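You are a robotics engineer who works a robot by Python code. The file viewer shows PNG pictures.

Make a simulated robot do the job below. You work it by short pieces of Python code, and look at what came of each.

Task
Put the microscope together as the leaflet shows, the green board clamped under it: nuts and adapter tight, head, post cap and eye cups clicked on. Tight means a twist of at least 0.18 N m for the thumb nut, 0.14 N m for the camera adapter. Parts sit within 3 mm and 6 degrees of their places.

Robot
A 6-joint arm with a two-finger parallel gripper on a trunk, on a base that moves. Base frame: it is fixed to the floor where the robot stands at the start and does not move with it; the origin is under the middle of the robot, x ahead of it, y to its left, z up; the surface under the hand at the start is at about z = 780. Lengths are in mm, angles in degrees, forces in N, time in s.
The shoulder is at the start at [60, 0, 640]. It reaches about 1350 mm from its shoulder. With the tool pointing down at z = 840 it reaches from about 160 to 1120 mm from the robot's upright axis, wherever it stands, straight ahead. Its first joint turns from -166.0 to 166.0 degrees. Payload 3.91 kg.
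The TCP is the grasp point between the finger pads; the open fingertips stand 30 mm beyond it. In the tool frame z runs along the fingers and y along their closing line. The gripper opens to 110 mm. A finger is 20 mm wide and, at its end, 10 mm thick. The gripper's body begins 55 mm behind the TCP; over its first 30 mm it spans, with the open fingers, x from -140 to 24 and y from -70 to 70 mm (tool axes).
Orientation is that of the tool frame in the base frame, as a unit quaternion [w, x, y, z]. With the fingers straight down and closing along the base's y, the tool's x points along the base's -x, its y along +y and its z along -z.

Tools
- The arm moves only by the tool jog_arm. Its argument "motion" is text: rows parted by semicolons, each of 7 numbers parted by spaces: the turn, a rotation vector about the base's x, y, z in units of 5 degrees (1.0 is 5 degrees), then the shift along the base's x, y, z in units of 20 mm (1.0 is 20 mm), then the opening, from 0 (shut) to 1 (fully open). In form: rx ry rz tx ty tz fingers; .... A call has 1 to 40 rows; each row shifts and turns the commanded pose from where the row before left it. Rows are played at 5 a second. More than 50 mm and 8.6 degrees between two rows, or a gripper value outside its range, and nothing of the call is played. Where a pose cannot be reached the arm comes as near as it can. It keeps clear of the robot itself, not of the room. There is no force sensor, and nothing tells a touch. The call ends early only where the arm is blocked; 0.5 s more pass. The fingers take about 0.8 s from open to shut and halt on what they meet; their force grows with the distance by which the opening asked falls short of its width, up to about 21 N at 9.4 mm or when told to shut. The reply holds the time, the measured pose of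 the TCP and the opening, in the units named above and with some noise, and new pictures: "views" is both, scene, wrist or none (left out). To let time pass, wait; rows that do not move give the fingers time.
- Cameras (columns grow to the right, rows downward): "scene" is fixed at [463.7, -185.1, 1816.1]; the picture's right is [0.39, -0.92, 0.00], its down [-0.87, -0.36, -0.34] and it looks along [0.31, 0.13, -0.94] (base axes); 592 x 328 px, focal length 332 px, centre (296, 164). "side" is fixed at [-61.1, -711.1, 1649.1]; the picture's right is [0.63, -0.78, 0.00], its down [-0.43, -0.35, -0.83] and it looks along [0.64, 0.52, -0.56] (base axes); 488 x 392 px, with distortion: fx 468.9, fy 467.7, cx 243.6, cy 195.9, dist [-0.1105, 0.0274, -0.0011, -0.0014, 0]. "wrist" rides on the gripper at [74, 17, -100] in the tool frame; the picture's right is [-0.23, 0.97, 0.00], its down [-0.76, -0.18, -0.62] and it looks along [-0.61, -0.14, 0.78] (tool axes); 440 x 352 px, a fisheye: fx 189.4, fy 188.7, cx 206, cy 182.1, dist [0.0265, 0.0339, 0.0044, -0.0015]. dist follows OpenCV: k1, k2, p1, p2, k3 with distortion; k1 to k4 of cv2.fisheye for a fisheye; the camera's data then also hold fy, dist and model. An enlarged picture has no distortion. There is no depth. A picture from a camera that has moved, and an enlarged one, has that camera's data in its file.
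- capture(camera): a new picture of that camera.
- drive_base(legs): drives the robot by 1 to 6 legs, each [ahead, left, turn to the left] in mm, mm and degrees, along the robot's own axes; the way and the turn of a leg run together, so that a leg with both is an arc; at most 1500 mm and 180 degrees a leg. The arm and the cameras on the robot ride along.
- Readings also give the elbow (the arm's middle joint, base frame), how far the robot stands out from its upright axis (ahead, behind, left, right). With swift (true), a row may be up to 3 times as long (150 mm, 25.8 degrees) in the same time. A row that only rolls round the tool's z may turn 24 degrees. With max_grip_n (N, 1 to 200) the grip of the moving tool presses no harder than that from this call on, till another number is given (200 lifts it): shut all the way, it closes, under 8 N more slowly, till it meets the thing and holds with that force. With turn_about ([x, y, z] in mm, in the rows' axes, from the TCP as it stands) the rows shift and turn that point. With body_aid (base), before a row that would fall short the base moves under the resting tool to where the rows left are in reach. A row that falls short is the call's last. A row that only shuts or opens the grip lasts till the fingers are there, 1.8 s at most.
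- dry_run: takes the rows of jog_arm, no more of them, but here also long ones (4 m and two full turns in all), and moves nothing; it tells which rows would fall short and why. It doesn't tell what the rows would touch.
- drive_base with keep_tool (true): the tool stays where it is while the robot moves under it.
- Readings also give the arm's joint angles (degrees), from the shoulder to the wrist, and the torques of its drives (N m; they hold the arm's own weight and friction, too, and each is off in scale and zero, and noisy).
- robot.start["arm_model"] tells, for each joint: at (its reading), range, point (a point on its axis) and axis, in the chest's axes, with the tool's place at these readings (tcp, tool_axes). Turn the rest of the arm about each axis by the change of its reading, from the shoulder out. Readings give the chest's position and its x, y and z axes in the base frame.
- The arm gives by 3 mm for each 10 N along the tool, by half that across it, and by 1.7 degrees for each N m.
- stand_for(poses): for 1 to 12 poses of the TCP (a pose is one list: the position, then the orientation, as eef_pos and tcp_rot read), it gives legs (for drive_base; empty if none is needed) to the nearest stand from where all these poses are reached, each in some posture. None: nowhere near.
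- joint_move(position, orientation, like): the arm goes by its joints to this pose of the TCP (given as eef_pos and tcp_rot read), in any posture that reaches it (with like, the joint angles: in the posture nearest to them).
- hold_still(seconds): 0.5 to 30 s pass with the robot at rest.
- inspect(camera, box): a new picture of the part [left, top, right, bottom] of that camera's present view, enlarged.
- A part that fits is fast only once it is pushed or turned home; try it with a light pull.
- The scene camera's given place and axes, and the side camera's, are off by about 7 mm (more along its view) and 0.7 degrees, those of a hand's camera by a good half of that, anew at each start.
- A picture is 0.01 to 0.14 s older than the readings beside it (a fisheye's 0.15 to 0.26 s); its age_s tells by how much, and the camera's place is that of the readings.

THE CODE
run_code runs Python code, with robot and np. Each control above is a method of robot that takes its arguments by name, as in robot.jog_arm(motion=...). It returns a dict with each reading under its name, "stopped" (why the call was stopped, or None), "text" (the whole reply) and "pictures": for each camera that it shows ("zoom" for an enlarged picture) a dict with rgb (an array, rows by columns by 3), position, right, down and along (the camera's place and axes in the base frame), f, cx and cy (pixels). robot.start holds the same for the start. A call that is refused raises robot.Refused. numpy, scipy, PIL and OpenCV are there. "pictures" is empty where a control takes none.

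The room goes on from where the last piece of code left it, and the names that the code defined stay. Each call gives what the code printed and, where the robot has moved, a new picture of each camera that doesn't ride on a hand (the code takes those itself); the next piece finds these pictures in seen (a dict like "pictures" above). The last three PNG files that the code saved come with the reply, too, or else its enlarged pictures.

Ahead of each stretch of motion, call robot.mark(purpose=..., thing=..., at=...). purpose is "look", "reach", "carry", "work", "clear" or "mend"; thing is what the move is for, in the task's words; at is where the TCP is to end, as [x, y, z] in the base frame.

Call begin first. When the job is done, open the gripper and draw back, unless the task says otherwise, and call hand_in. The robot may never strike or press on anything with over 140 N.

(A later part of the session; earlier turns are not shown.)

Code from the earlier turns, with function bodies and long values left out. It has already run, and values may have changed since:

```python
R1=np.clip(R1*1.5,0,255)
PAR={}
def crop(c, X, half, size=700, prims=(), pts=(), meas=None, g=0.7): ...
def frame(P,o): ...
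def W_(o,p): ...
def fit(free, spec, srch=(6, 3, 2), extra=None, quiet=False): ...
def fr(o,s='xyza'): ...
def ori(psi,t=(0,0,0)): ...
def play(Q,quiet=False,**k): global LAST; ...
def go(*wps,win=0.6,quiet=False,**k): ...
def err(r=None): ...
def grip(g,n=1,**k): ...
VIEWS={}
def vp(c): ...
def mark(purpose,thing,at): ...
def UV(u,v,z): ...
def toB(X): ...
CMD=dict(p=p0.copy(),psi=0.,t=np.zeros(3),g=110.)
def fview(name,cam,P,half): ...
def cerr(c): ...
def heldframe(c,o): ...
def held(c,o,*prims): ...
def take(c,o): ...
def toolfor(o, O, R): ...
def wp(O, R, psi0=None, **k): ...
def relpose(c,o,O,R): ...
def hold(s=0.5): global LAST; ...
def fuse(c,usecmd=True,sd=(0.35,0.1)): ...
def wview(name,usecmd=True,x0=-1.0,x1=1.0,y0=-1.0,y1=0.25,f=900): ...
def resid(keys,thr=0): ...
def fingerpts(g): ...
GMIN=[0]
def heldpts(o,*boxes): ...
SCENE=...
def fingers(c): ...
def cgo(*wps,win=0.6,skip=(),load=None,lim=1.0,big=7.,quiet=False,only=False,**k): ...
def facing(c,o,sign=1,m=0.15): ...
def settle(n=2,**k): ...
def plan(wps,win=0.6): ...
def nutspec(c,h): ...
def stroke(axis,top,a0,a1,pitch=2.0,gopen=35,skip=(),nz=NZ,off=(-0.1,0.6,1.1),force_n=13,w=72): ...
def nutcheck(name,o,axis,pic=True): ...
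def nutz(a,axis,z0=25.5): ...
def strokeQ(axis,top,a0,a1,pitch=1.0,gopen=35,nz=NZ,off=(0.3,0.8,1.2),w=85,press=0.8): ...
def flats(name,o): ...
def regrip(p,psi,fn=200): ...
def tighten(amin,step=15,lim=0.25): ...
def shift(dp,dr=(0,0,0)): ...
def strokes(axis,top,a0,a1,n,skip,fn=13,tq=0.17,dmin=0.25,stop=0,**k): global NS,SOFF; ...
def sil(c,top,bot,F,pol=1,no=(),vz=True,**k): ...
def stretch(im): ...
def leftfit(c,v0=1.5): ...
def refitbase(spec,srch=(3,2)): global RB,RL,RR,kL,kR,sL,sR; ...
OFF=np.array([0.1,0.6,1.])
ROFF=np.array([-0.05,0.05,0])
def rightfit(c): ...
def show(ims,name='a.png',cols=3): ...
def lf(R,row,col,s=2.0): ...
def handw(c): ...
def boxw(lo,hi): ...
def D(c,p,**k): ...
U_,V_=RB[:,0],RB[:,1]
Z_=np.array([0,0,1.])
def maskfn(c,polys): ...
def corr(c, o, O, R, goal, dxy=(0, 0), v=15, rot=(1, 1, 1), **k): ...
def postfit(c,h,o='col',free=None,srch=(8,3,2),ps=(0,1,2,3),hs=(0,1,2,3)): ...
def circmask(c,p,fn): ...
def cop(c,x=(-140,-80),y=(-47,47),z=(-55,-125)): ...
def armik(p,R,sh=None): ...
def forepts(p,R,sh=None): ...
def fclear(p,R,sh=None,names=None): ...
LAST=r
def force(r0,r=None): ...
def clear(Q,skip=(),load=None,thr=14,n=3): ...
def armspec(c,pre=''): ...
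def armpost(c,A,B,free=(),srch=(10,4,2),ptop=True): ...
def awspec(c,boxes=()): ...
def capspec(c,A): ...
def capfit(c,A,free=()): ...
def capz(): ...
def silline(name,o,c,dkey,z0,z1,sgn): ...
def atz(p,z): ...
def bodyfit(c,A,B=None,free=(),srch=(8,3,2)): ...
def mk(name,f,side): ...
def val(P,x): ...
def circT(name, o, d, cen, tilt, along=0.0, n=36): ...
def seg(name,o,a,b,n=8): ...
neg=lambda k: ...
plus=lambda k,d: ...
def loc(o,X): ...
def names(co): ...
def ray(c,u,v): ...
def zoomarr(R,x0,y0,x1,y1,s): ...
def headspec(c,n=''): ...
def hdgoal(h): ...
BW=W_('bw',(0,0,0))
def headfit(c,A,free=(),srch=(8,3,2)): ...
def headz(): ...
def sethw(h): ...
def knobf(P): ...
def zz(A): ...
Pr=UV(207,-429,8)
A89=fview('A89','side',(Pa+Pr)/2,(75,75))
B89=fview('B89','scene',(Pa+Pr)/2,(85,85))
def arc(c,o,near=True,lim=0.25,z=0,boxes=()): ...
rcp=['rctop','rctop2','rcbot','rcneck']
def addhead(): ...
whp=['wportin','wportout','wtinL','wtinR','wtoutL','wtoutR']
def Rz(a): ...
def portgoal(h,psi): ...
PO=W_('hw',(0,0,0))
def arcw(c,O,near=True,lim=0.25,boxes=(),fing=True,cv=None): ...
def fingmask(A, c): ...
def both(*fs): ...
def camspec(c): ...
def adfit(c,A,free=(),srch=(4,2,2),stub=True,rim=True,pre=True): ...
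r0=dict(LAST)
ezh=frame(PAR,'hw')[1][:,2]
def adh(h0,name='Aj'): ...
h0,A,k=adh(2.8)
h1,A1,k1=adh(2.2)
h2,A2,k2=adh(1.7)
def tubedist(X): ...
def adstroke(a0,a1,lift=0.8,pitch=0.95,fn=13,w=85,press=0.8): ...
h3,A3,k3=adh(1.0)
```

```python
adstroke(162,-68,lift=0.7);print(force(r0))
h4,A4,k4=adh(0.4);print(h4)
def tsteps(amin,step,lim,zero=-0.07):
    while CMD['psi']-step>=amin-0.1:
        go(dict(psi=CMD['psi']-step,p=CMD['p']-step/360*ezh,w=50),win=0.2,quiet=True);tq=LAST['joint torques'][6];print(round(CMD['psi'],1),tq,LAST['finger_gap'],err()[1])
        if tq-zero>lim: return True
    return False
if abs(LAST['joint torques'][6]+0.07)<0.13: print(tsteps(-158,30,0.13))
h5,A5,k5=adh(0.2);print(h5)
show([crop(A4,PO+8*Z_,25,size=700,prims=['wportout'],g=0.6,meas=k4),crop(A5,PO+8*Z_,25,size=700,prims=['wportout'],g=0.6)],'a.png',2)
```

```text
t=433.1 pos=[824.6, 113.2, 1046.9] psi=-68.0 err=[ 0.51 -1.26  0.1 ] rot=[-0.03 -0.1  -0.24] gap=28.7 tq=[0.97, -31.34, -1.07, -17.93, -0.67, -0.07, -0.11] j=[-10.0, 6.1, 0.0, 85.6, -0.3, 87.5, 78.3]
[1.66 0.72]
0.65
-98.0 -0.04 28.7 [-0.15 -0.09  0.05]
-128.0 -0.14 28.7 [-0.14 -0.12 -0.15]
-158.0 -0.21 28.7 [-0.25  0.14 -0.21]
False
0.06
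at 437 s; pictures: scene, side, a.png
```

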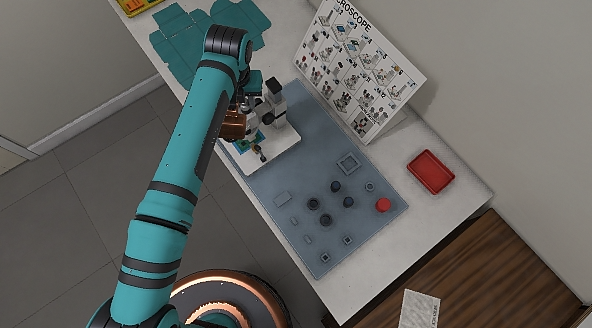

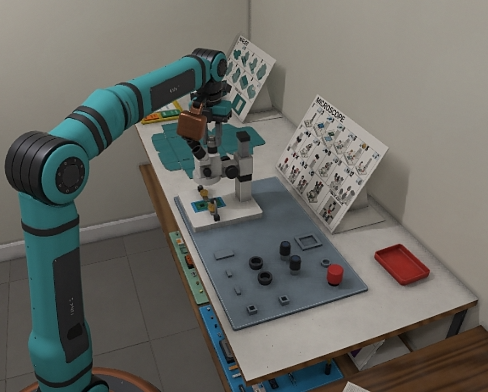

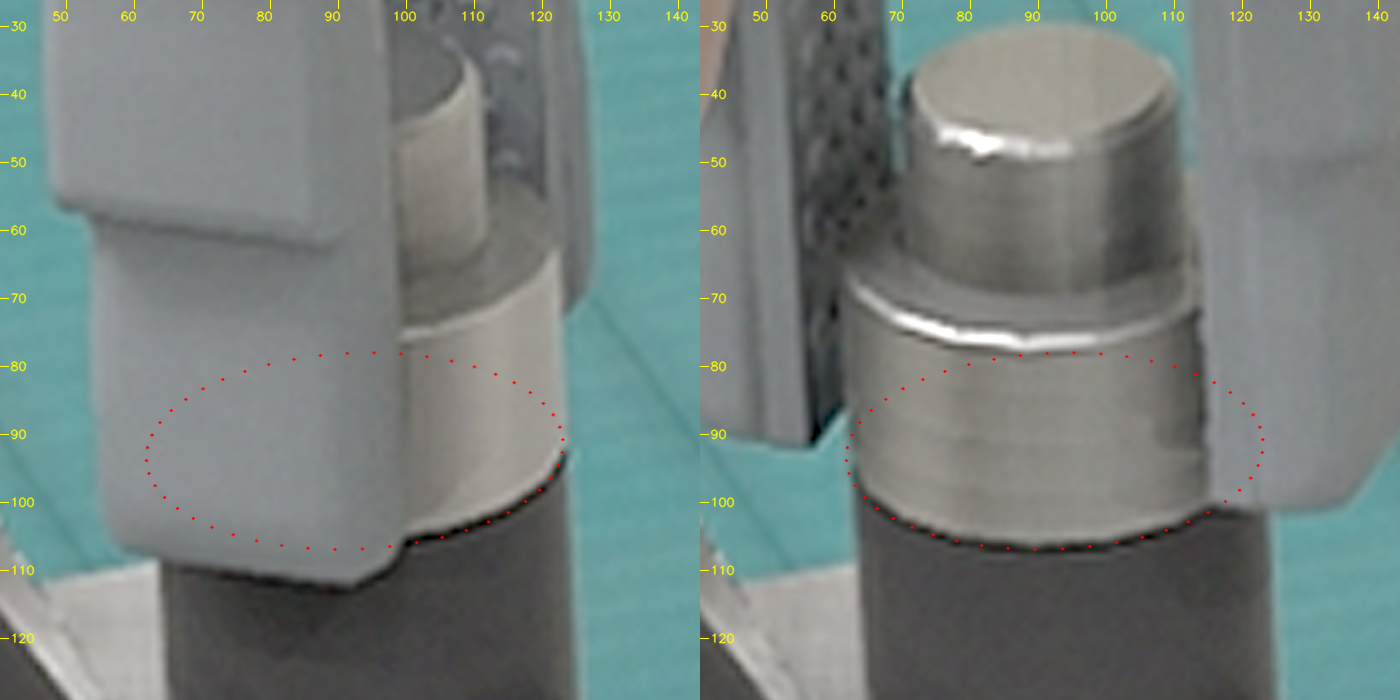

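```python
def tq7(n=8):
    v=[]
    for i in range(n):
        r=robot.capture(camera='wrist')
        if 'joint torques' not in r: r=robot.hold_still(seconds=0.5)
        v.append(r['joint torques'][6])
    return round(float(np.mean(v)),3),v,r['time_s']
print(tq7(4))
def headyaw():
    B=fview('Bh','scene',BW+20*Z_,(90,90));A=fview('Ah','side',BW+20*Z_,(90,90))
    return A,B
A,B=headyaw()
show([crop(A,BW+30*Z_,60,size=800,prims=whp,g=0.6),crop(B,BW+30*Z_,60,size=800,prims=whp,g=0.6)],'a.png',2)
```

```text
(-0.028, [-0.05, -0.03, 0.01, -0.04], 439.1)
at 439 s; pictures: scene, side, a.png
```

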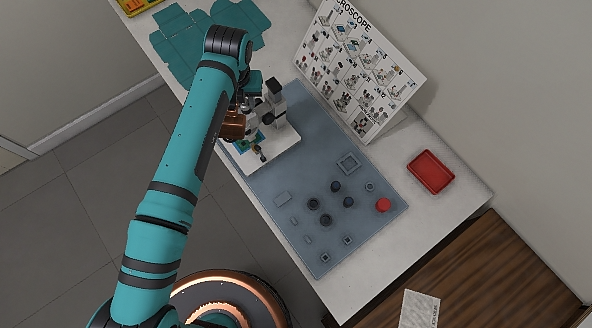

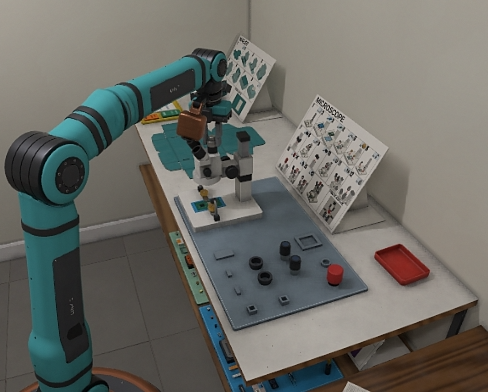

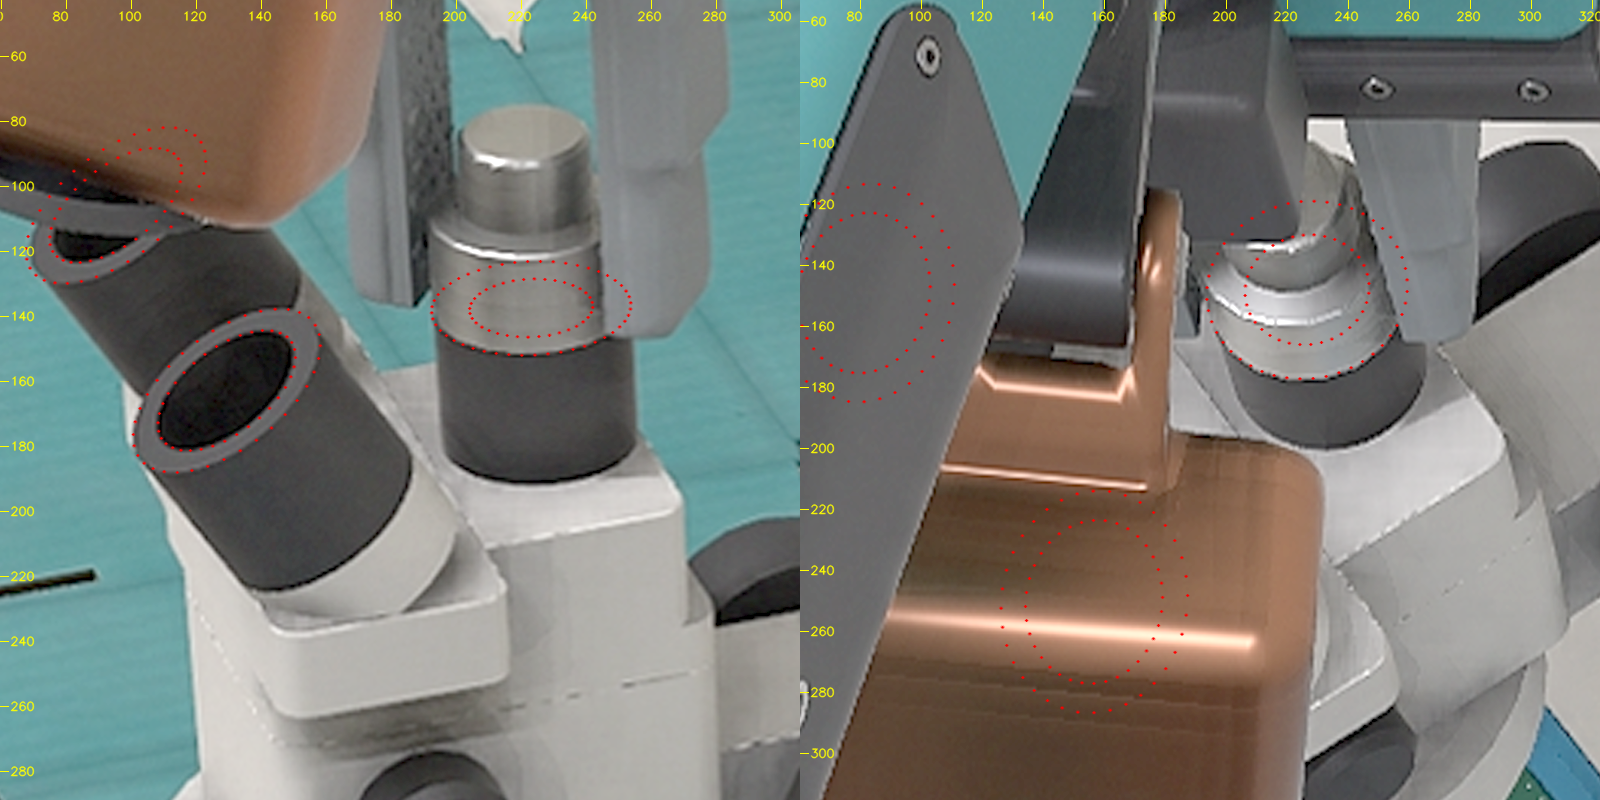

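```python
adstroke(122,122,lift=1.6,fn=200)
print(tsteps(-10,15,0.21))
print(tq7(3))
A,B=headyaw()
k=fit(fr('hw','xya'),[D(A,p,pol=1,thr=3) for p in('wtinR','wtinL')]+[D(A,'wportbase',keep=arcw(A,PO,lim=0.3,fing=False),pol=1,thr=5)],srch=(4,2,2));print(toB(W_('hw',(0,0,0))),toB(W_('hw',(-21.05,0,-42))))
show([crop(A,BW+30*Z_,60,size=800,prims=whp,g=0.6,meas=k),crop(B,BW+30*Z_,60,size=800,prims=whp,g=0.6)],'a.png',2)
```

```text
t=443.2 pos=[824.8, 112.1, 1049.3] psi=122.0 err=[ 0.72 -2.36  1.15] rot=[0.36 0.23 0.  ] gap=28.2 tq=[-1.01, -32.4, -0.9, -17.85, 0.32, 0.17, 0.01] j=[-9.9, 6.1, 0.0, 85.4, -0.1, 87.7, -112.1]
107.0 -0.15 28.2 [0.16 0.03 0.09]
92.0 -0.04 28.2 [ 0.16 -0.04 -0.22]
77.0 -0.06 28.2 [ 0.06 -0.02  0.02]
62.0 -0.09 28.2 [ 0.09 -0.19 -0.15]
47.0 -0.05 28.2 [-0.07 -0.06 -0.12]
32.0 0.07 28.2 [-0.03 -0.09  0.16]
17.0 0.17 28.2 [ 0.13 -0.24  0.14]
True
(0.153, [0.19, 0.18, 0.09], 452.3)
hw.x=824.74(0.10)  hw.y=114.49(0.10)  hw.a=-33.42(0.11)
   res Ah/wtinR:36:0.08 Ah/wtinL:36:0.25 Ah/wportbase:19:0.38
[ 20.43  -0.54 206.83] [ -0.26   0.62 164.67]
at 452 s; pictures: scene, side, a.png
```

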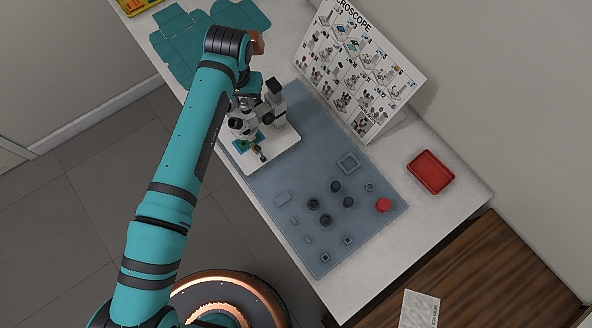

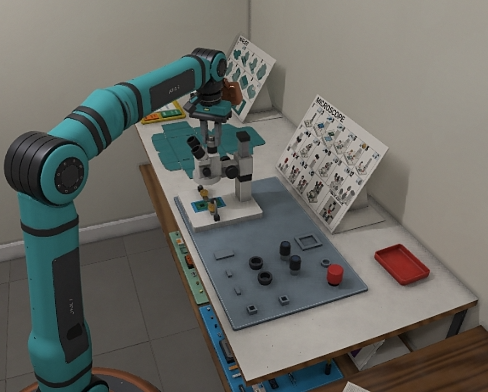

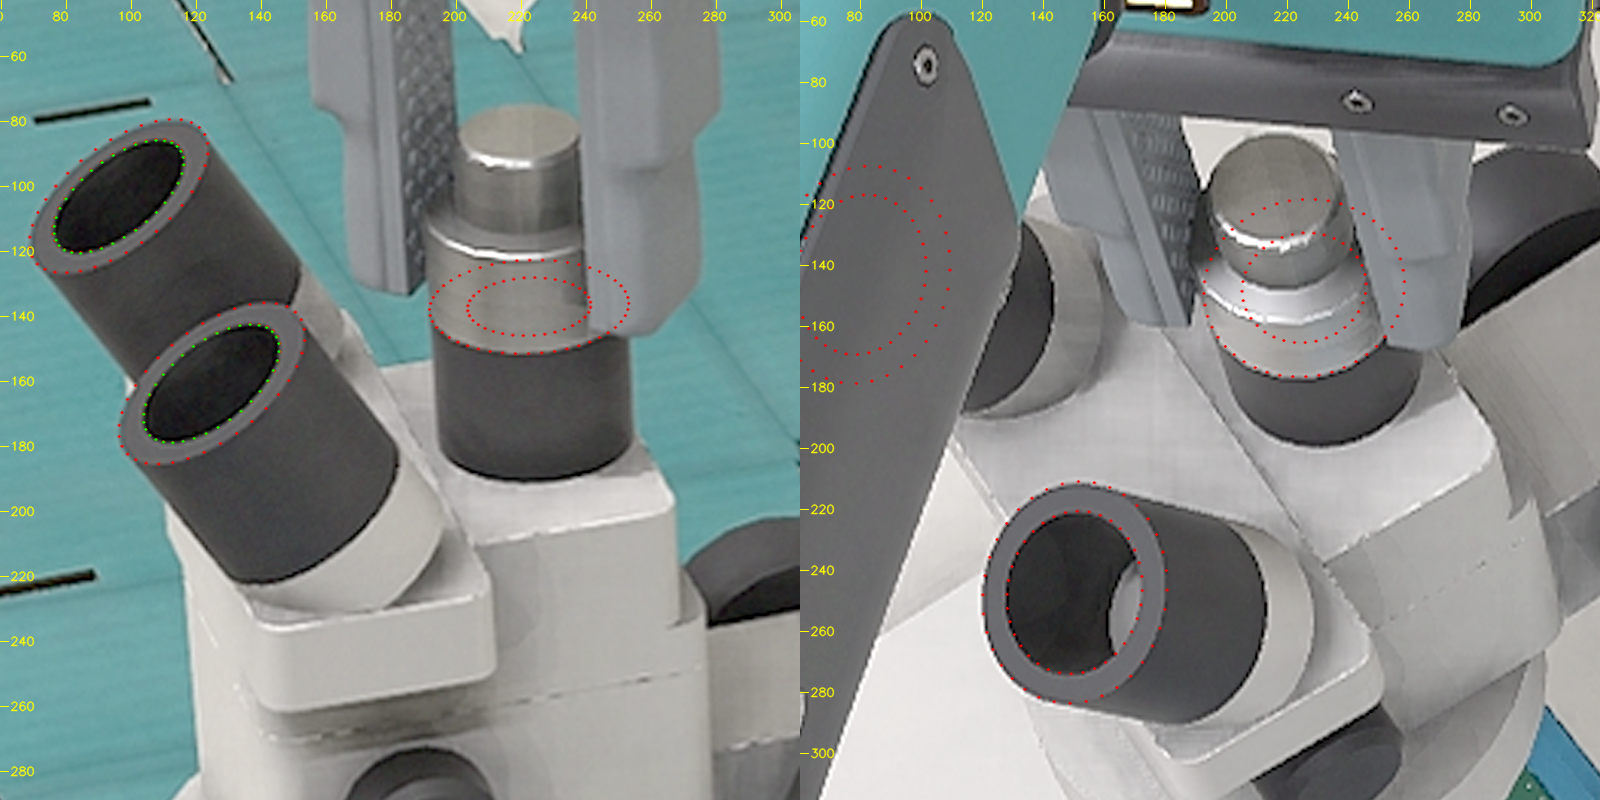

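```python
go(dict(psi=CMD['psi']+3.3,p=CMD['p']+0.4*V_,w=6,s=1));hold(0.5);print(LAST['joint torques'])
A,B=headyaw()
PAR['hw.a']=-31.5
k=fit(fr('hw','xya'),[D(A,p,pol=1,thr=3) for p in('wtinR','wtinL')]+[D(B,'wtinR',pol=1,thr=3),D(A,'wportbase',keep=arcw(A,PO,lim=0.3,fing=False),pol=1,thr=5),D(B,'wportbase',keep=arcw(B,PO,lim=0.4,fing=False),pol=1,thr=5)],srch=(4,2,2));print(toB(W_('hw',(0,0,0))),toB(W_('hw',(-21.05,0,-42))))
show([crop(A,BW+30*Z_,60,size=800,prims=whp,g=0.6,meas=k),crop(B,BW+30*Z_,60,size=800,prims=whp,g=0.6,meas=k)],'a.png',2)
```

```text
t=453.7 pos=[823.6, 112.7, 1048.7] psi=20.3 err=[-0.68 -2.1   0.84] rot=[ 0.01 -0.04 -0.6 ] gap=28.2 tq=[-1.25, -31.93, -1.35, -18.09, 0.18, 0.2, -0.19] j=[-10.0, 6.0, 0.0, 85.5, -0.3, 87.5, -9.8]
[-1.35, -31.62, -1.24, -18.43, 0.22, 0.09, -0.23]
hw.x=825.13(0.06)  hw.y=114.09(0.07)  hw.a=-30.91(0.08)
   res Ah/wtinR:36:0.11 Ah/wtinL:36:0.33 Bh/wtinR:30:0.31 Ah/wportbase:19:0.49 Bh/wportbase:17:0.12
[ 20.96  -0.69 206.83] [  0.24  -0.44 164.67]
at 454 s; pictures: scene, side, a.png
```

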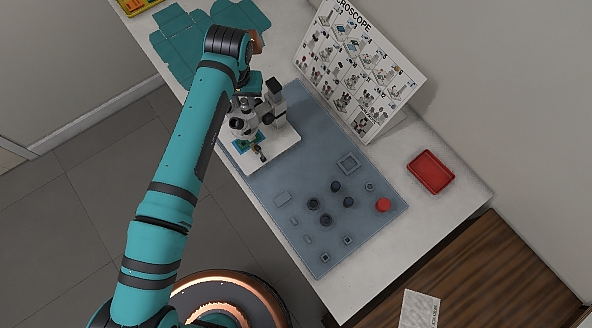

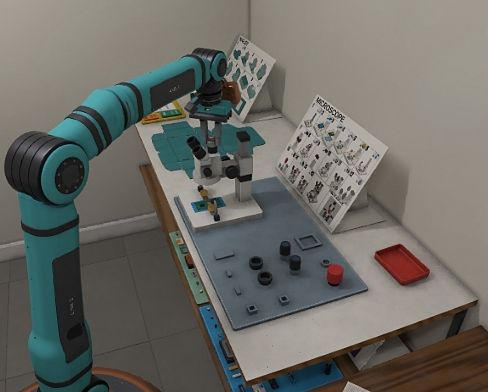

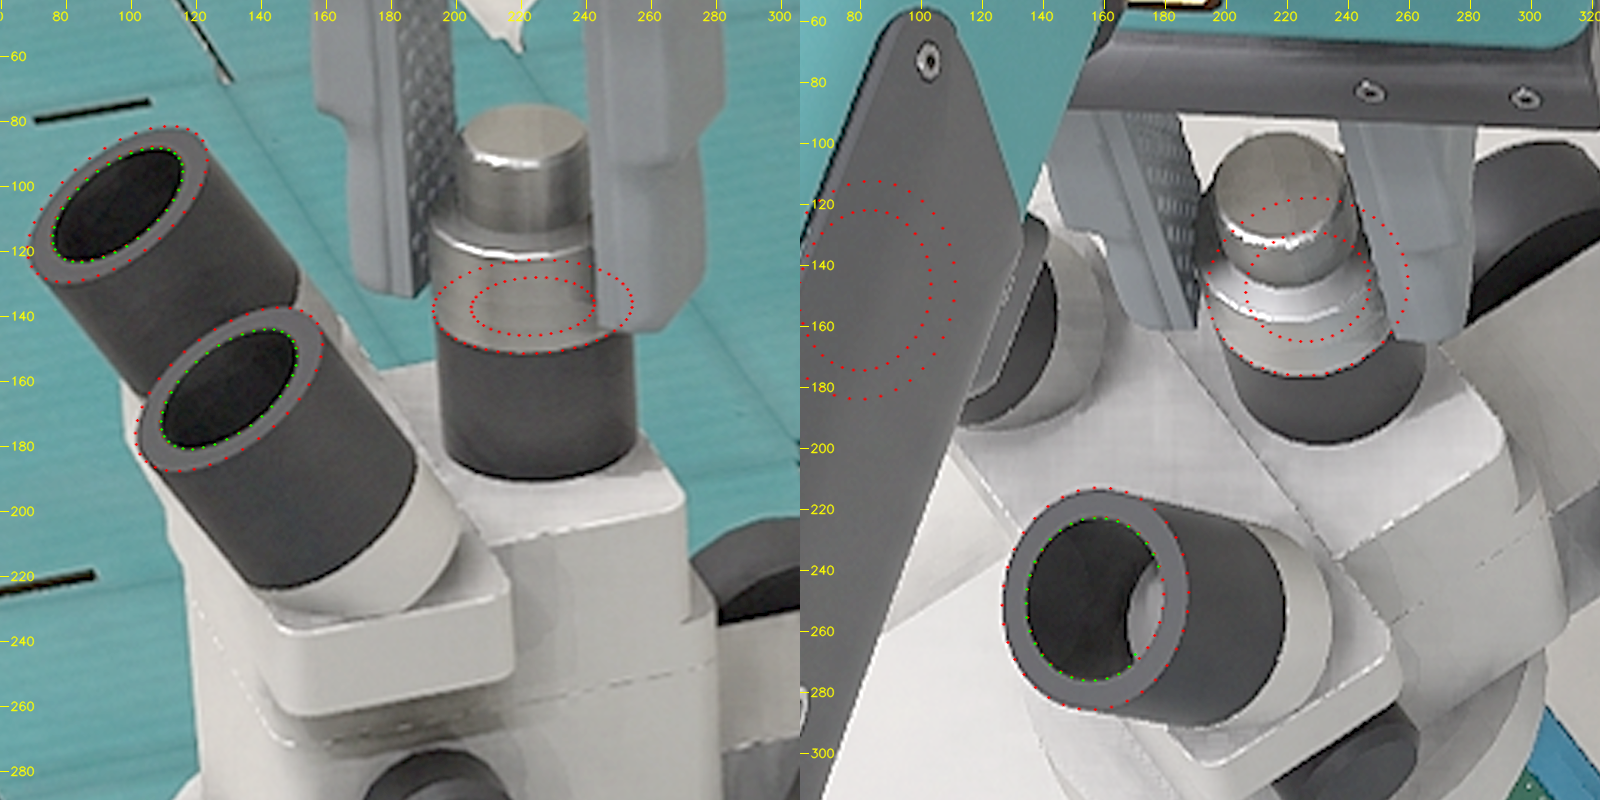

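```python
addhead();SCENE['adap']=([6,-16,207],[36,14.5,236])
S=[D(A89,'rcbot',keep=arc(A89,'rc',lim=0.2),thr=3),D(A89,'rcneck',keep=arc(A89,'rc',lim=0.2),pol=1,thr=5),D(A89,'rctop',keep=arc(A89,'rc',lim=0.3),pol=-1,thr=1.)]
# use a colour channel for the red body
def redview(c,name):
    d=dict(c);a=c['rgb'].astype(np.float32);g=np.clip(128+(a[...,1]+a[...,2])/2-a[...,0],0,255);d['rgb']=np.dstack([g]*3).astype(c['rgb'].dtype);d['name']=name;d.pop('_g',None);
    d['_g']=g.astype(np.float32) if '_g' in c else None;VIEWS[name]=d;return d
print(A89['_g'].dtype,A89['_g'].shape,A89['_g'].max(),A89['rgb'].dtype)
A89r=redview(A89,'A89r');B89r=redview(B89,'B89r')
S=[D(A89r,'rcbot',keep=arc(A89,'rc',lim=0.1),pol=1,thr=4),D(A89,'rcneck',keep=arc(A89,'rc',lim=0.3),pol=1,thr=5),D(A89r,'rctop2',keep=arc(A89,'rc',False,0.7),pol=1,thr=4),D(A89,'rctop',keep=arc(A89,'rc',lim=0.5),pol=-1,thr=1.),
   D(B89r,'rcbot',keep=arc(B89,'rc',lim=0.1),pol=1,thr=4),D(B89r,'rctop',keep=arc(B89,'rc',False,0.1),pol=1,thr=4)]
k=fit(fr('rc','xy')+['rc.d','rc.h','rc.h0','rc.nd','rc.h1'],S,srch=(5,2,2));print(toB(W_('rc',(0,0,0))))
Pe=UV(85,-327,0)
A95=fview('A95','side',Pe,(100,80));B95=fview('B95','scene',Pe,(100,100))
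print({k_:round(v,2) for k_,v in PAR.items() if k_[:2]=='ep' or k_[:3]=='cup'})
show([crop(A89,Pr,38,size=630,g=0.5,prims=rcp,meas=k),crop(B89,Pr,38,size=630,g=0.5,prims=rcp,meas=k),zoomarr(R1,500,885,610,975,5)],'a.png',3)
show([crop(A95,Pe,80,size=950,g=0.5,prims=['ep1lens','ep2lens','cup1in','cup2in']),crop(B95,Pe,80,size=950,g=0.5,prims=['ep1lens','ep2lens','cup1in','cup2in'])],'b.png',2)
```

```text
float32 (342, 342, 3) 250.77664 uint8
Traceback (most recent call last):
  File "code191", line 11, in <module>
    k=fit(fr('rc','xy')+['rc.d','rc.h','rc.h0','rc.nd','rc.h1'],S,srch=(5,2,2));print(toB(W_('rc',(0,0,0))))
numpy.exceptions.AxisError: axis 2 is out of bounds for array of dimension 2
at 454 s; pictures: none, as the robot has not moved
```

```python
S=[D(A89,'rcbot',keep=arc(A89,'rc',lim=0.1),thr=4),D(A89,'rcneck',keep=arc(A89,'rc',lim=0.3),pol=1,thr=5),D(A89,'rctop2',keep=arc(A89,'rc',False,0.7),thr=4),
   D(B89,'rcbot',keep=arc(B89,'rc',lim=0.1),thr=4),D(B89,'rctop',keep=arc(B89,'rc',False,0.1),thr=4)]
silline('rcL','rc',A89,'rc.d',18,40,1);silline('rcR','rc',A89,'rc.d',18,40,-1)
S+=[D(A89,'rcL',thr=4),D(A89,'rcR',thr=4)]
k=fit(fr('rc','xy')+['rc.d','rc.h','rc.h0','rc.nd','rc.h1'],S,srch=(5,2,2));print(toB(W_('rc',(0,0,0))))
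Pe=UV(85,-327,0)
A95=fview('A95','side',Pe,(100,80));B95=fview('B95','scene',Pe,(100,100))
print({k_:round(v,2) for k_,v in PAR.items() if k_[:2]=='ep' or k_[:3]=='cup'})
show([crop(A89,Pr,38,size=630,g=0.5,prims=rcp,meas=k),crop(B89,Pr,38,size=630,g=0.5,prims=rcp,meas=k),zoomarr(R1,500,885,610,975,5)],'a.png',3)
show([crop(A95,Pe,80,size=950,g=0.5,prims=['ep1lens','ep2lens','cup1in','cup2in']),crop(B95,Pe,80,size=950,g=0.5,prims=['ep1lens','ep2lens','cup1in','cup2in'])],'b.png',2)
```

```text
rc.x=768.31(0.10)  rc.y=-348.62(0.05)  rc.d=39.72(0.12)  rc.h=45.69(0.43)  rc.h0=13.62(0.16)  rc.nd=30.15(0.23)  rc.h1=47.39(0.15)
   res A89/rcbot:22:0.09 A89/rcneck:18:0.06 A89/rctop2:13:0.04 B89/rcbot:22:0.06 B89/rctop:23:0.04 A89/rcL:7:0.13 A89/rcR:7:0.07
[ 206.95 -428.17  -20.3 ]
{'cup.o': 38, 'cup.i': 26.35, 'cup1.x': 693.27, 'cup1.y': -150.84, 'cup1.z': 804.91, 'cup1.a': 0.0, 'cup2.x': 661.84, 'cup2.y': -204.19, 'cup2.z': 804.77, 'cup2.a': 0.0, 'ep.l': 17.93, 'ep1.x': 766.42, 'ep1.y': -194.11, 'ep1.z': 839.12, 'ep1.a': 0.0, 'ep2.x': 734.98, 'ep2.y': -247.46, 'ep2.z': 838.96, 'ep2.a': 0.0}
at 454 s; pictures: a.png, b.png
```

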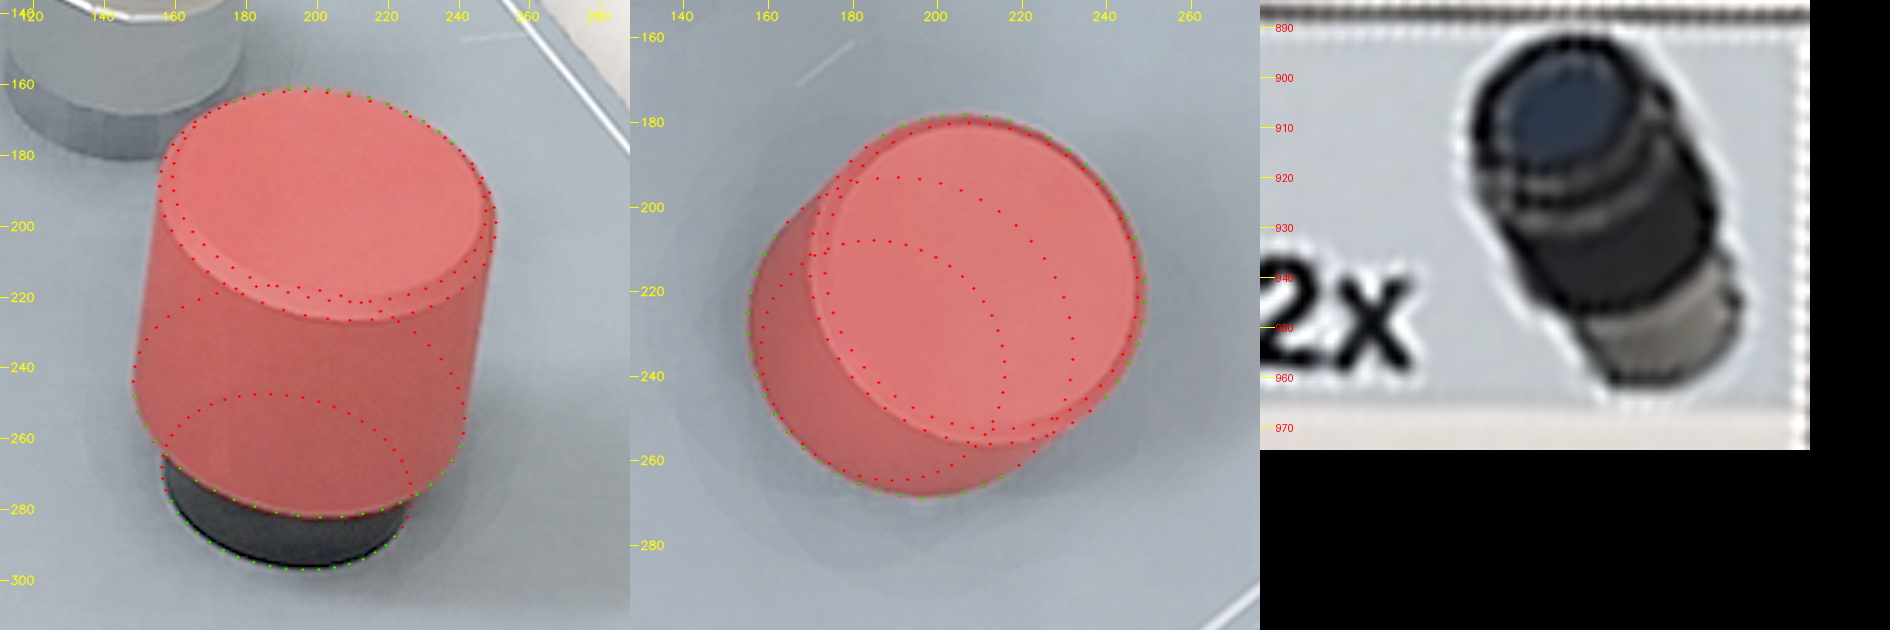

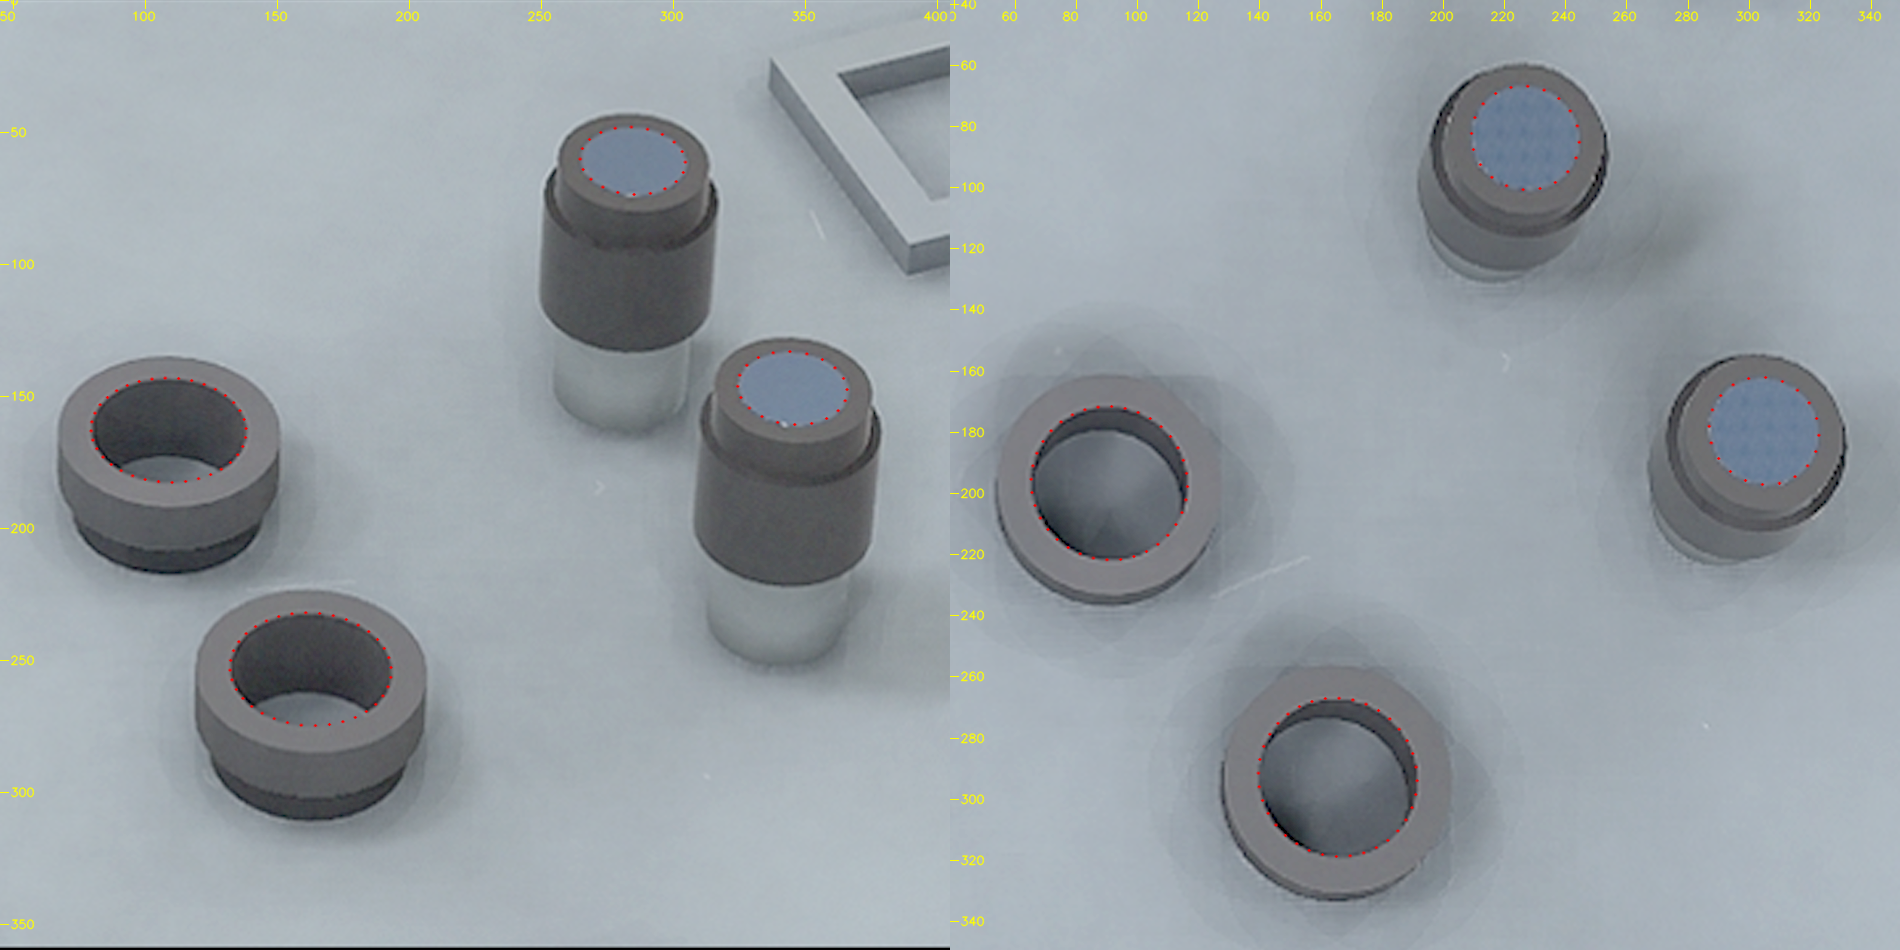

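```python
GMIN[0]=0
SCENE['red']=([187,-448.2,-20],[227,-408.2,27.2])
Orc=W_('rc',(0,0,0));Grc=Orc+[0,0,24+30.9];p0=CMD['p'].copy()
OFF[:]=[0.0,-1.8,-0.5];ROFF[:]=[0.1,0.,0.]
pa=[dict(g=40,T=0.4),dict(p=p0+[0,0,42],v=100)]
pb=[dict(p=UV(80,-150,270),g=56,psi=55,v=200,w=42),dict(p=Grc+[0,0,95]-OFF,psi=120,t=-ROFF,g=56,v=200,w=42),dict(p=Grc+[0,0,35]-OFF,v=130),dict(p=Grc-OFF,v=55,s=1)]
mark('clear','camera adapter',pa[-1]['p']);go(*pa)
A96=fview('A96','side',BW+40*Z_,(80,80))
mark('reach','red camera',Grc);cgo(*pb,big=8,lim=3)
hold(0.5);W96=wview('W96');B96=fview('B96','scene',BW+40*Z_,(100,100))
circT('wadsh','hw','ad.d',(0,0,'ad.h'),0,n=48);circT('wadbot','hw','ad.d',(0,0,0),0,n=48);circT('wadboss0','hw','ad.bd',(0,0,plus('ad.h',0.5)),0,n=40);circT('wadtop','hw','ad.bd',(0,0,'ad.bh'),0,n=40)
wad=['wadsh','wadbot','wadboss0','wadtop']
k=fit(fr('hw'),[D(B96,p,pol=1,thr=2) for p in('wtinL','wtinR')]+[D(A96,p,pol=1,thr=3) for p in('wtinR','wtinL')]+[D(c,'wportbase',keep=arcw(c,PO,lim=0.4,fing=False),pol=1,thr=5) for c in(A96,B96)]+[D(c,'wadbot',keep=arcw(c,PO,lim=0.4,fing=False),pol=-1,thr=5) for c in(A96,B96)],srch=(3,2,2));print(toB(W_('hw',(0,0,0))),toB(W_('hw',(-21.05,0,-42))))
fuse(W96,usecmd=False,sd=(1.,0.12))
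k2=fit(vp(W96),[D(W96,'rcbot',keep=arc(W96,'rc',lim=0.3),thr=4),D(W96,'rctop',keep=arc(W96,'rc',False,0.2),thr=4)],srch=(14,4,2),quiet=True);resid(k2);print(cerr(W96))
take(W96,'rc');print({k_:round(v,2) for k_,v in PAR.items() if k_.startswith('rcH.')})
show([crop(W96,Orc+30*Z_,40,size=630,prims=rcp,meas=k2),crop(B96,BW+40*Z_,60,size=630,prims=whp[2:]+wad,meas=k),crop(A96,BW+40*Z_,60,size=630,prims=whp[2:]+wad,meas=k)],'a.png',3)
```

```text
t=456.4 pos=[823.8, 114.0, 1090.1] psi=20.3 err=[-0.48 -0.8   0.24] rot=[-0.01  0.07 -0.15] gap=40.6 tq=[-0.35, -33.07, -1.48, -17.99, 0.25, 0.0, -0.04] j=[-10.1, 6.5, 0.0, 80.6, -0.3, 92.1, -10.2]
clearance (21 rows): fingers-red 0.3@20.0
forearm (182.6, 'ep2')
Traceback (most recent call last):
  File "code193", line 9, in <module>
    mark('reach','red camera',Grc);cgo(*pb,big=8,lim=3)
                                   ~~~^^^^^^^^^^^^^^^^^
  File "code45", line 5, in cgo
    if any(v[0]<(lim if kk[0] in('fingers','load') else big) for kk,v in b.items()): raise RuntimeError('too near; not moved')
                                                                                     ^^^^^^^^^^^^^^^^^^^^^^^^^^^^^^^^^^^^^^^^^
RuntimeError: too near; not moved
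at 456 s; pictures: scene, side, 2254_zoom.png
```

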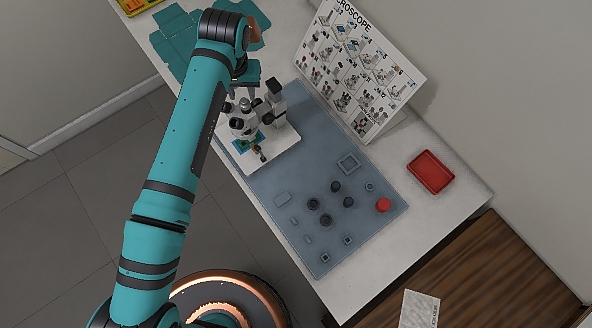

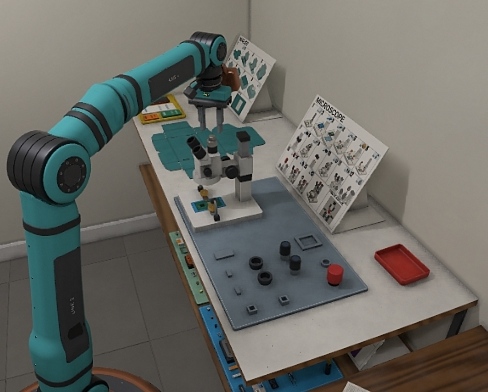

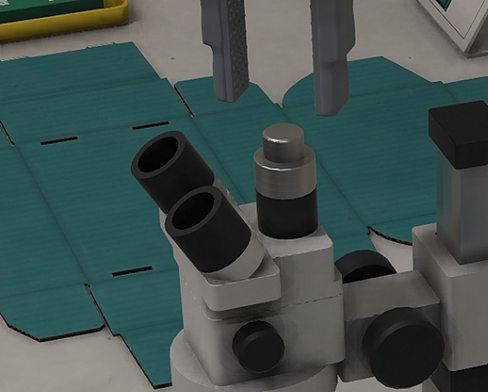

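```python
cgo(*pb,big=8,lim=3,skip=['red'])
hold(0.5);W96=wview('W96');B96=fview('B96','scene',BW+40*Z_,(100,100))
circT('wadsh','hw','ad.d',(0,0,'ad.h'),0,n=48);circT('wadbot','hw','ad.d',(0,0,0),0,n=48);circT('wadboss0','hw','ad.bd',(0,0,plus('ad.h',0.5)),0,n=40);circT('wadtop','hw','ad.bd',(0,0,'ad.bh'),0,n=40)
wad=['wadsh','wadbot','wadboss0','wadtop']
k=fit(fr('hw'),[D(B96,p,pol=1,thr=2) for p in('wtinL','wtinR')]+[D(A96,p,pol=1,thr=3) for p in('wtinR','wtinL')]+[D(c,'wportbase',keep=arcw(c,PO,lim=0.4,fing=False),pol=1,thr=5) for c in(A96,B96)]+[D(c,'wadbot',keep=arcw(c,PO,lim=0.4,fing=False),pol=-1,thr=5) for c in(A96,B96)],srch=(3,2,2));print(toB(W_('hw',(0,0,0))),toB(W_('hw',(-21.05,0,-42))))
fuse(W96,usecmd=False,sd=(1.,0.12))
k2=fit(vp(W96),[D(W96,'rcbot',keep=arc(W96,'rc',lim=0.3),thr=4),D(W96,'rctop',keep=arc(W96,'rc',False,0.2),thr=4)],srch=(14,4,2),quiet=True);resid(k2);print(cerr(W96))
take(W96,'rc');print({k_:round(v,2) for k_,v in PAR.items() if k_.startswith('rcH.')})
show([crop(W96,Orc+30*Z_,40,size=630,prims=rcp,meas=k2),crop(B96,BW+40*Z_,60,size=630,prims=whp[2:]+wad,meas=k),crop(A96,BW+40*Z_,60,size=630,prims=whp[2:]+wad,meas=k)],'a.png',3)
```

```text
clearance (21 rows): 
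forearm (182.6, 'ep2')
t=461.6 pos=[768.0, -348.0, 843.3] psi=120.0 err=[-0.31 -1.18  1.22] rot=[ 0.17  0.35 -0.41] gap=56.4 tq=[-1.12, -37.31, -1.03, -17.34, 0.15, 0.36, -0.09] j=[30.1, 11.6, 0.0, 100.2, -0.1, 68.3, -149.8]
hw.x=825.09(0.06)  hw.y=114.25(0.07)  hw.z=1013.96(0.08)  hw.a=-30.42(0.06)
   res B96/wtinL:30:0.15 B96/wtinR:29:0.31 A96/wtinR:36:0.10 A96/wtinL:36:0.37 A96/wportbase:17:0.56 B96/wportbase:17:0.13 A96/wadbot:17:0.17 B96/wadbot:17:0.14
[ 20.85  -0.57 206.97] [  0.13  -0.5  164.81]
W96/rcbot:19:0.17 W96/rctop:21:0.12
(array([ 0.35, -1.26, -0.11]), array([ 0.13,  0.4 , -0.38]))
{'rcH.x': -0.51, 'rcH.y': 0.24, 'rcH.z': -55.29, 'rcH.a': -150.13, 'rcH.p': np.float64(-0.36), 'rcH.r': np.float64(0.18)}
at 462 s; pictures: scene, side, a.png
```

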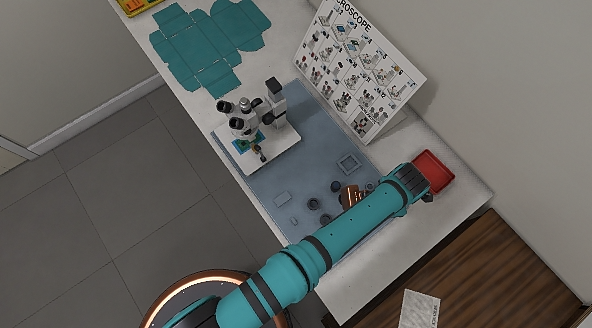

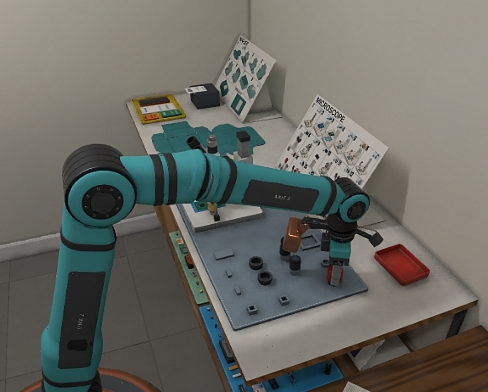

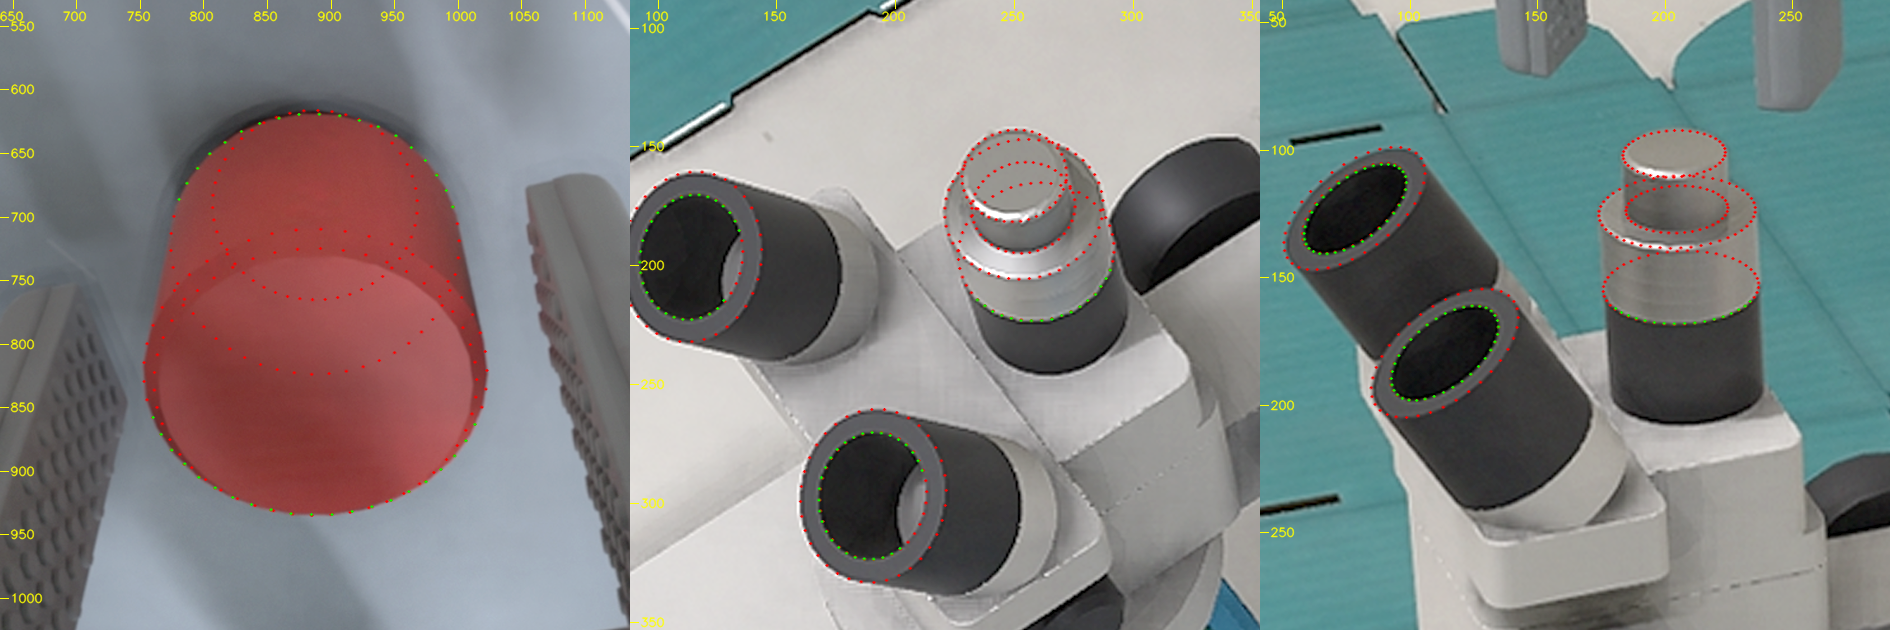

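```python
grip(0,2);GMIN[0]=39.5;PAR['rcH.y']=0.;addhead();PO=W_('hw',(0,0,0));ezh=frame(PAR,'hw')[1][:,2]
SCENE.pop('red')
ldr=heldpts('rc',([-15,-15,0],[15,15,14]),([-20,-20,14],[20,20,48]))
def rcgoal(h,psi):
    O,R=frame(PAR,'hw');return O+R[:,2]*h,R@Rz(psi+PAR['rcH.a']-PAR['hw.a'])
OFF[:]=[0.1,-0.7,-0.7];ROFF[:]=[0.0,0.2,0.]
w=wp(*toolfor('rc',*rcgoal(32.5,149.5)),psi0=149.5);print(w,toB(w['p']))
p0=CMD['p'].copy();zc=w['p'][2]+14
path=[dict(p=p0+[0,0,85],v=140),dict(p=atz(UV(80,-170,0),zc),psi=140,v=200),dict(w,p=atz(w['p'],zc),v=140),dict(w,v=30,s=1)]
mark('carry','red camera',w['p']-[0,0,16])
cgo(*path,load=ldr,big=10,lim=3,skip=['mat'])
hold(0.7);r0=dict(LAST)
W97=wview('W97');A97=fview('A97','side',PO+35*Z_,(70,70))
def rcfit(c,A,free=(),srch=(4,2,2),pre=True):
    fuse(c,usecmd=False,sd=(1.5,0.12));h=held(c,'rc',*rcp);n=c['name']+':'
    if pre: fit(vp(c),camspec(c),srch=(18,6,3),quiet=True)
    O=heldframe(c,'rc')(PAR)[0];fm=fingmask(A,c)
    S=camspec(c)+[D(c,n+'rcbot',keep=arcw(c,O,lim=0.4,fing=False),thr=4),D(c,n+'rctop',keep=arcw(c,O,False,0.3,fing=False),thr=4),
       D(c,'wportbase',keep=arcw(c,PO,lim=0.4,fing=False),pol=1,thr=4),D(c,'wadbot',keep=arcw(c,PO,lim=0.4,fing=False),pol=-1,thr=4),
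       D(A,n+'rcbot',keep=both(arcw(A,O,lim=0.1,fing=False),fm),thr=4),D(A,n+'rcneck',keep=arcw(A,O,lim=0.1,fing=False),pol=1,thr=4)]
    k=fit(vp(c)+list(free),S,srch=srch,quiet=True);resid(k)
    print(cerr(c),relpose(c,'rc',*frame(PAR,'hw')));return k,h
k,h97=rcfit(W97,A97,free=['rcH.x','rcH.y','rcH.z']);print({k_:round(v,2) for k_,v in PAR.items() if k_.startswith('rcH.')})
show([crop(W97,PO+30*Z_,45,size=900,prims=h97+['wportbase','wadbot'],g=0.6,meas=k),crop(A97,PO+35*Z_,38,size=900,prims=h97+wad,g=0.6,meas=k)],'a.png',2)
```

```text
t=462.8 pos=[767.7, -347.5, 843.1] psi=120.0 err=[-0.61 -0.68  1.02] rot=[ 0.29  0.55 -0.  ] gap=38.8 tq=[-0.72, -38.27, -1.32, -17.46, 0.33, 0.25, -0.12] j=[30.1, 11.6, 0.0, 100.3, -0.1, 68.5, -150.2]
{'p': array([ 824.2 ,  115.53, 1102.45]), 'psi': np.float64(149.4984978838741), 't': array([-0.28, -0.3 ,  0.  ])} [ 19.43   0.08 295.47]
clearance (24 rows): load-adap 5.5@24.0
forearm (187.0, 'ep2')
t=468.6 pos=[824.9, 116.4, 1101.9] psi=149.5 err=[ 0.7   0.87 -0.55] rot=[ 0.11  0.1  -0.13] gap=38.8 tq=[-0.43, -34.45, -1.01, -17.3, 0.27, 0.2, -0.13] j=[-10.2, 7.0, 0.0, 78.6, -0.4, 94.2, -139.2]
A97/W97:rcbot:15:0.51 A97/W97:rcneck:14:0.23 W97/W97:rcbot:19:0.33 W97/W97:rctop:18:0.18 W97/awblock:19:0.92 W97/baseout:25:0.20 W97/wadbot:18:0.47 W97/wportbase:13:0.30
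(array([ 1.47, -0.25,  0.01]), array([-0.04,  0.3 , -0.04])) (array([ 1.55,  1.25, 33.63]), array([-0.07,  0.09, 29.75]))
{'rcH.x': -1.16, 'rcH.y': -0.25, 'rcH.z': -54.85, 'rcH.a': -150.13, 'rcH.p': np.float64(-0.36), 'rcH.r': np.float64(0.18)}
at 469 s; pictures: scene, side, a.png
```

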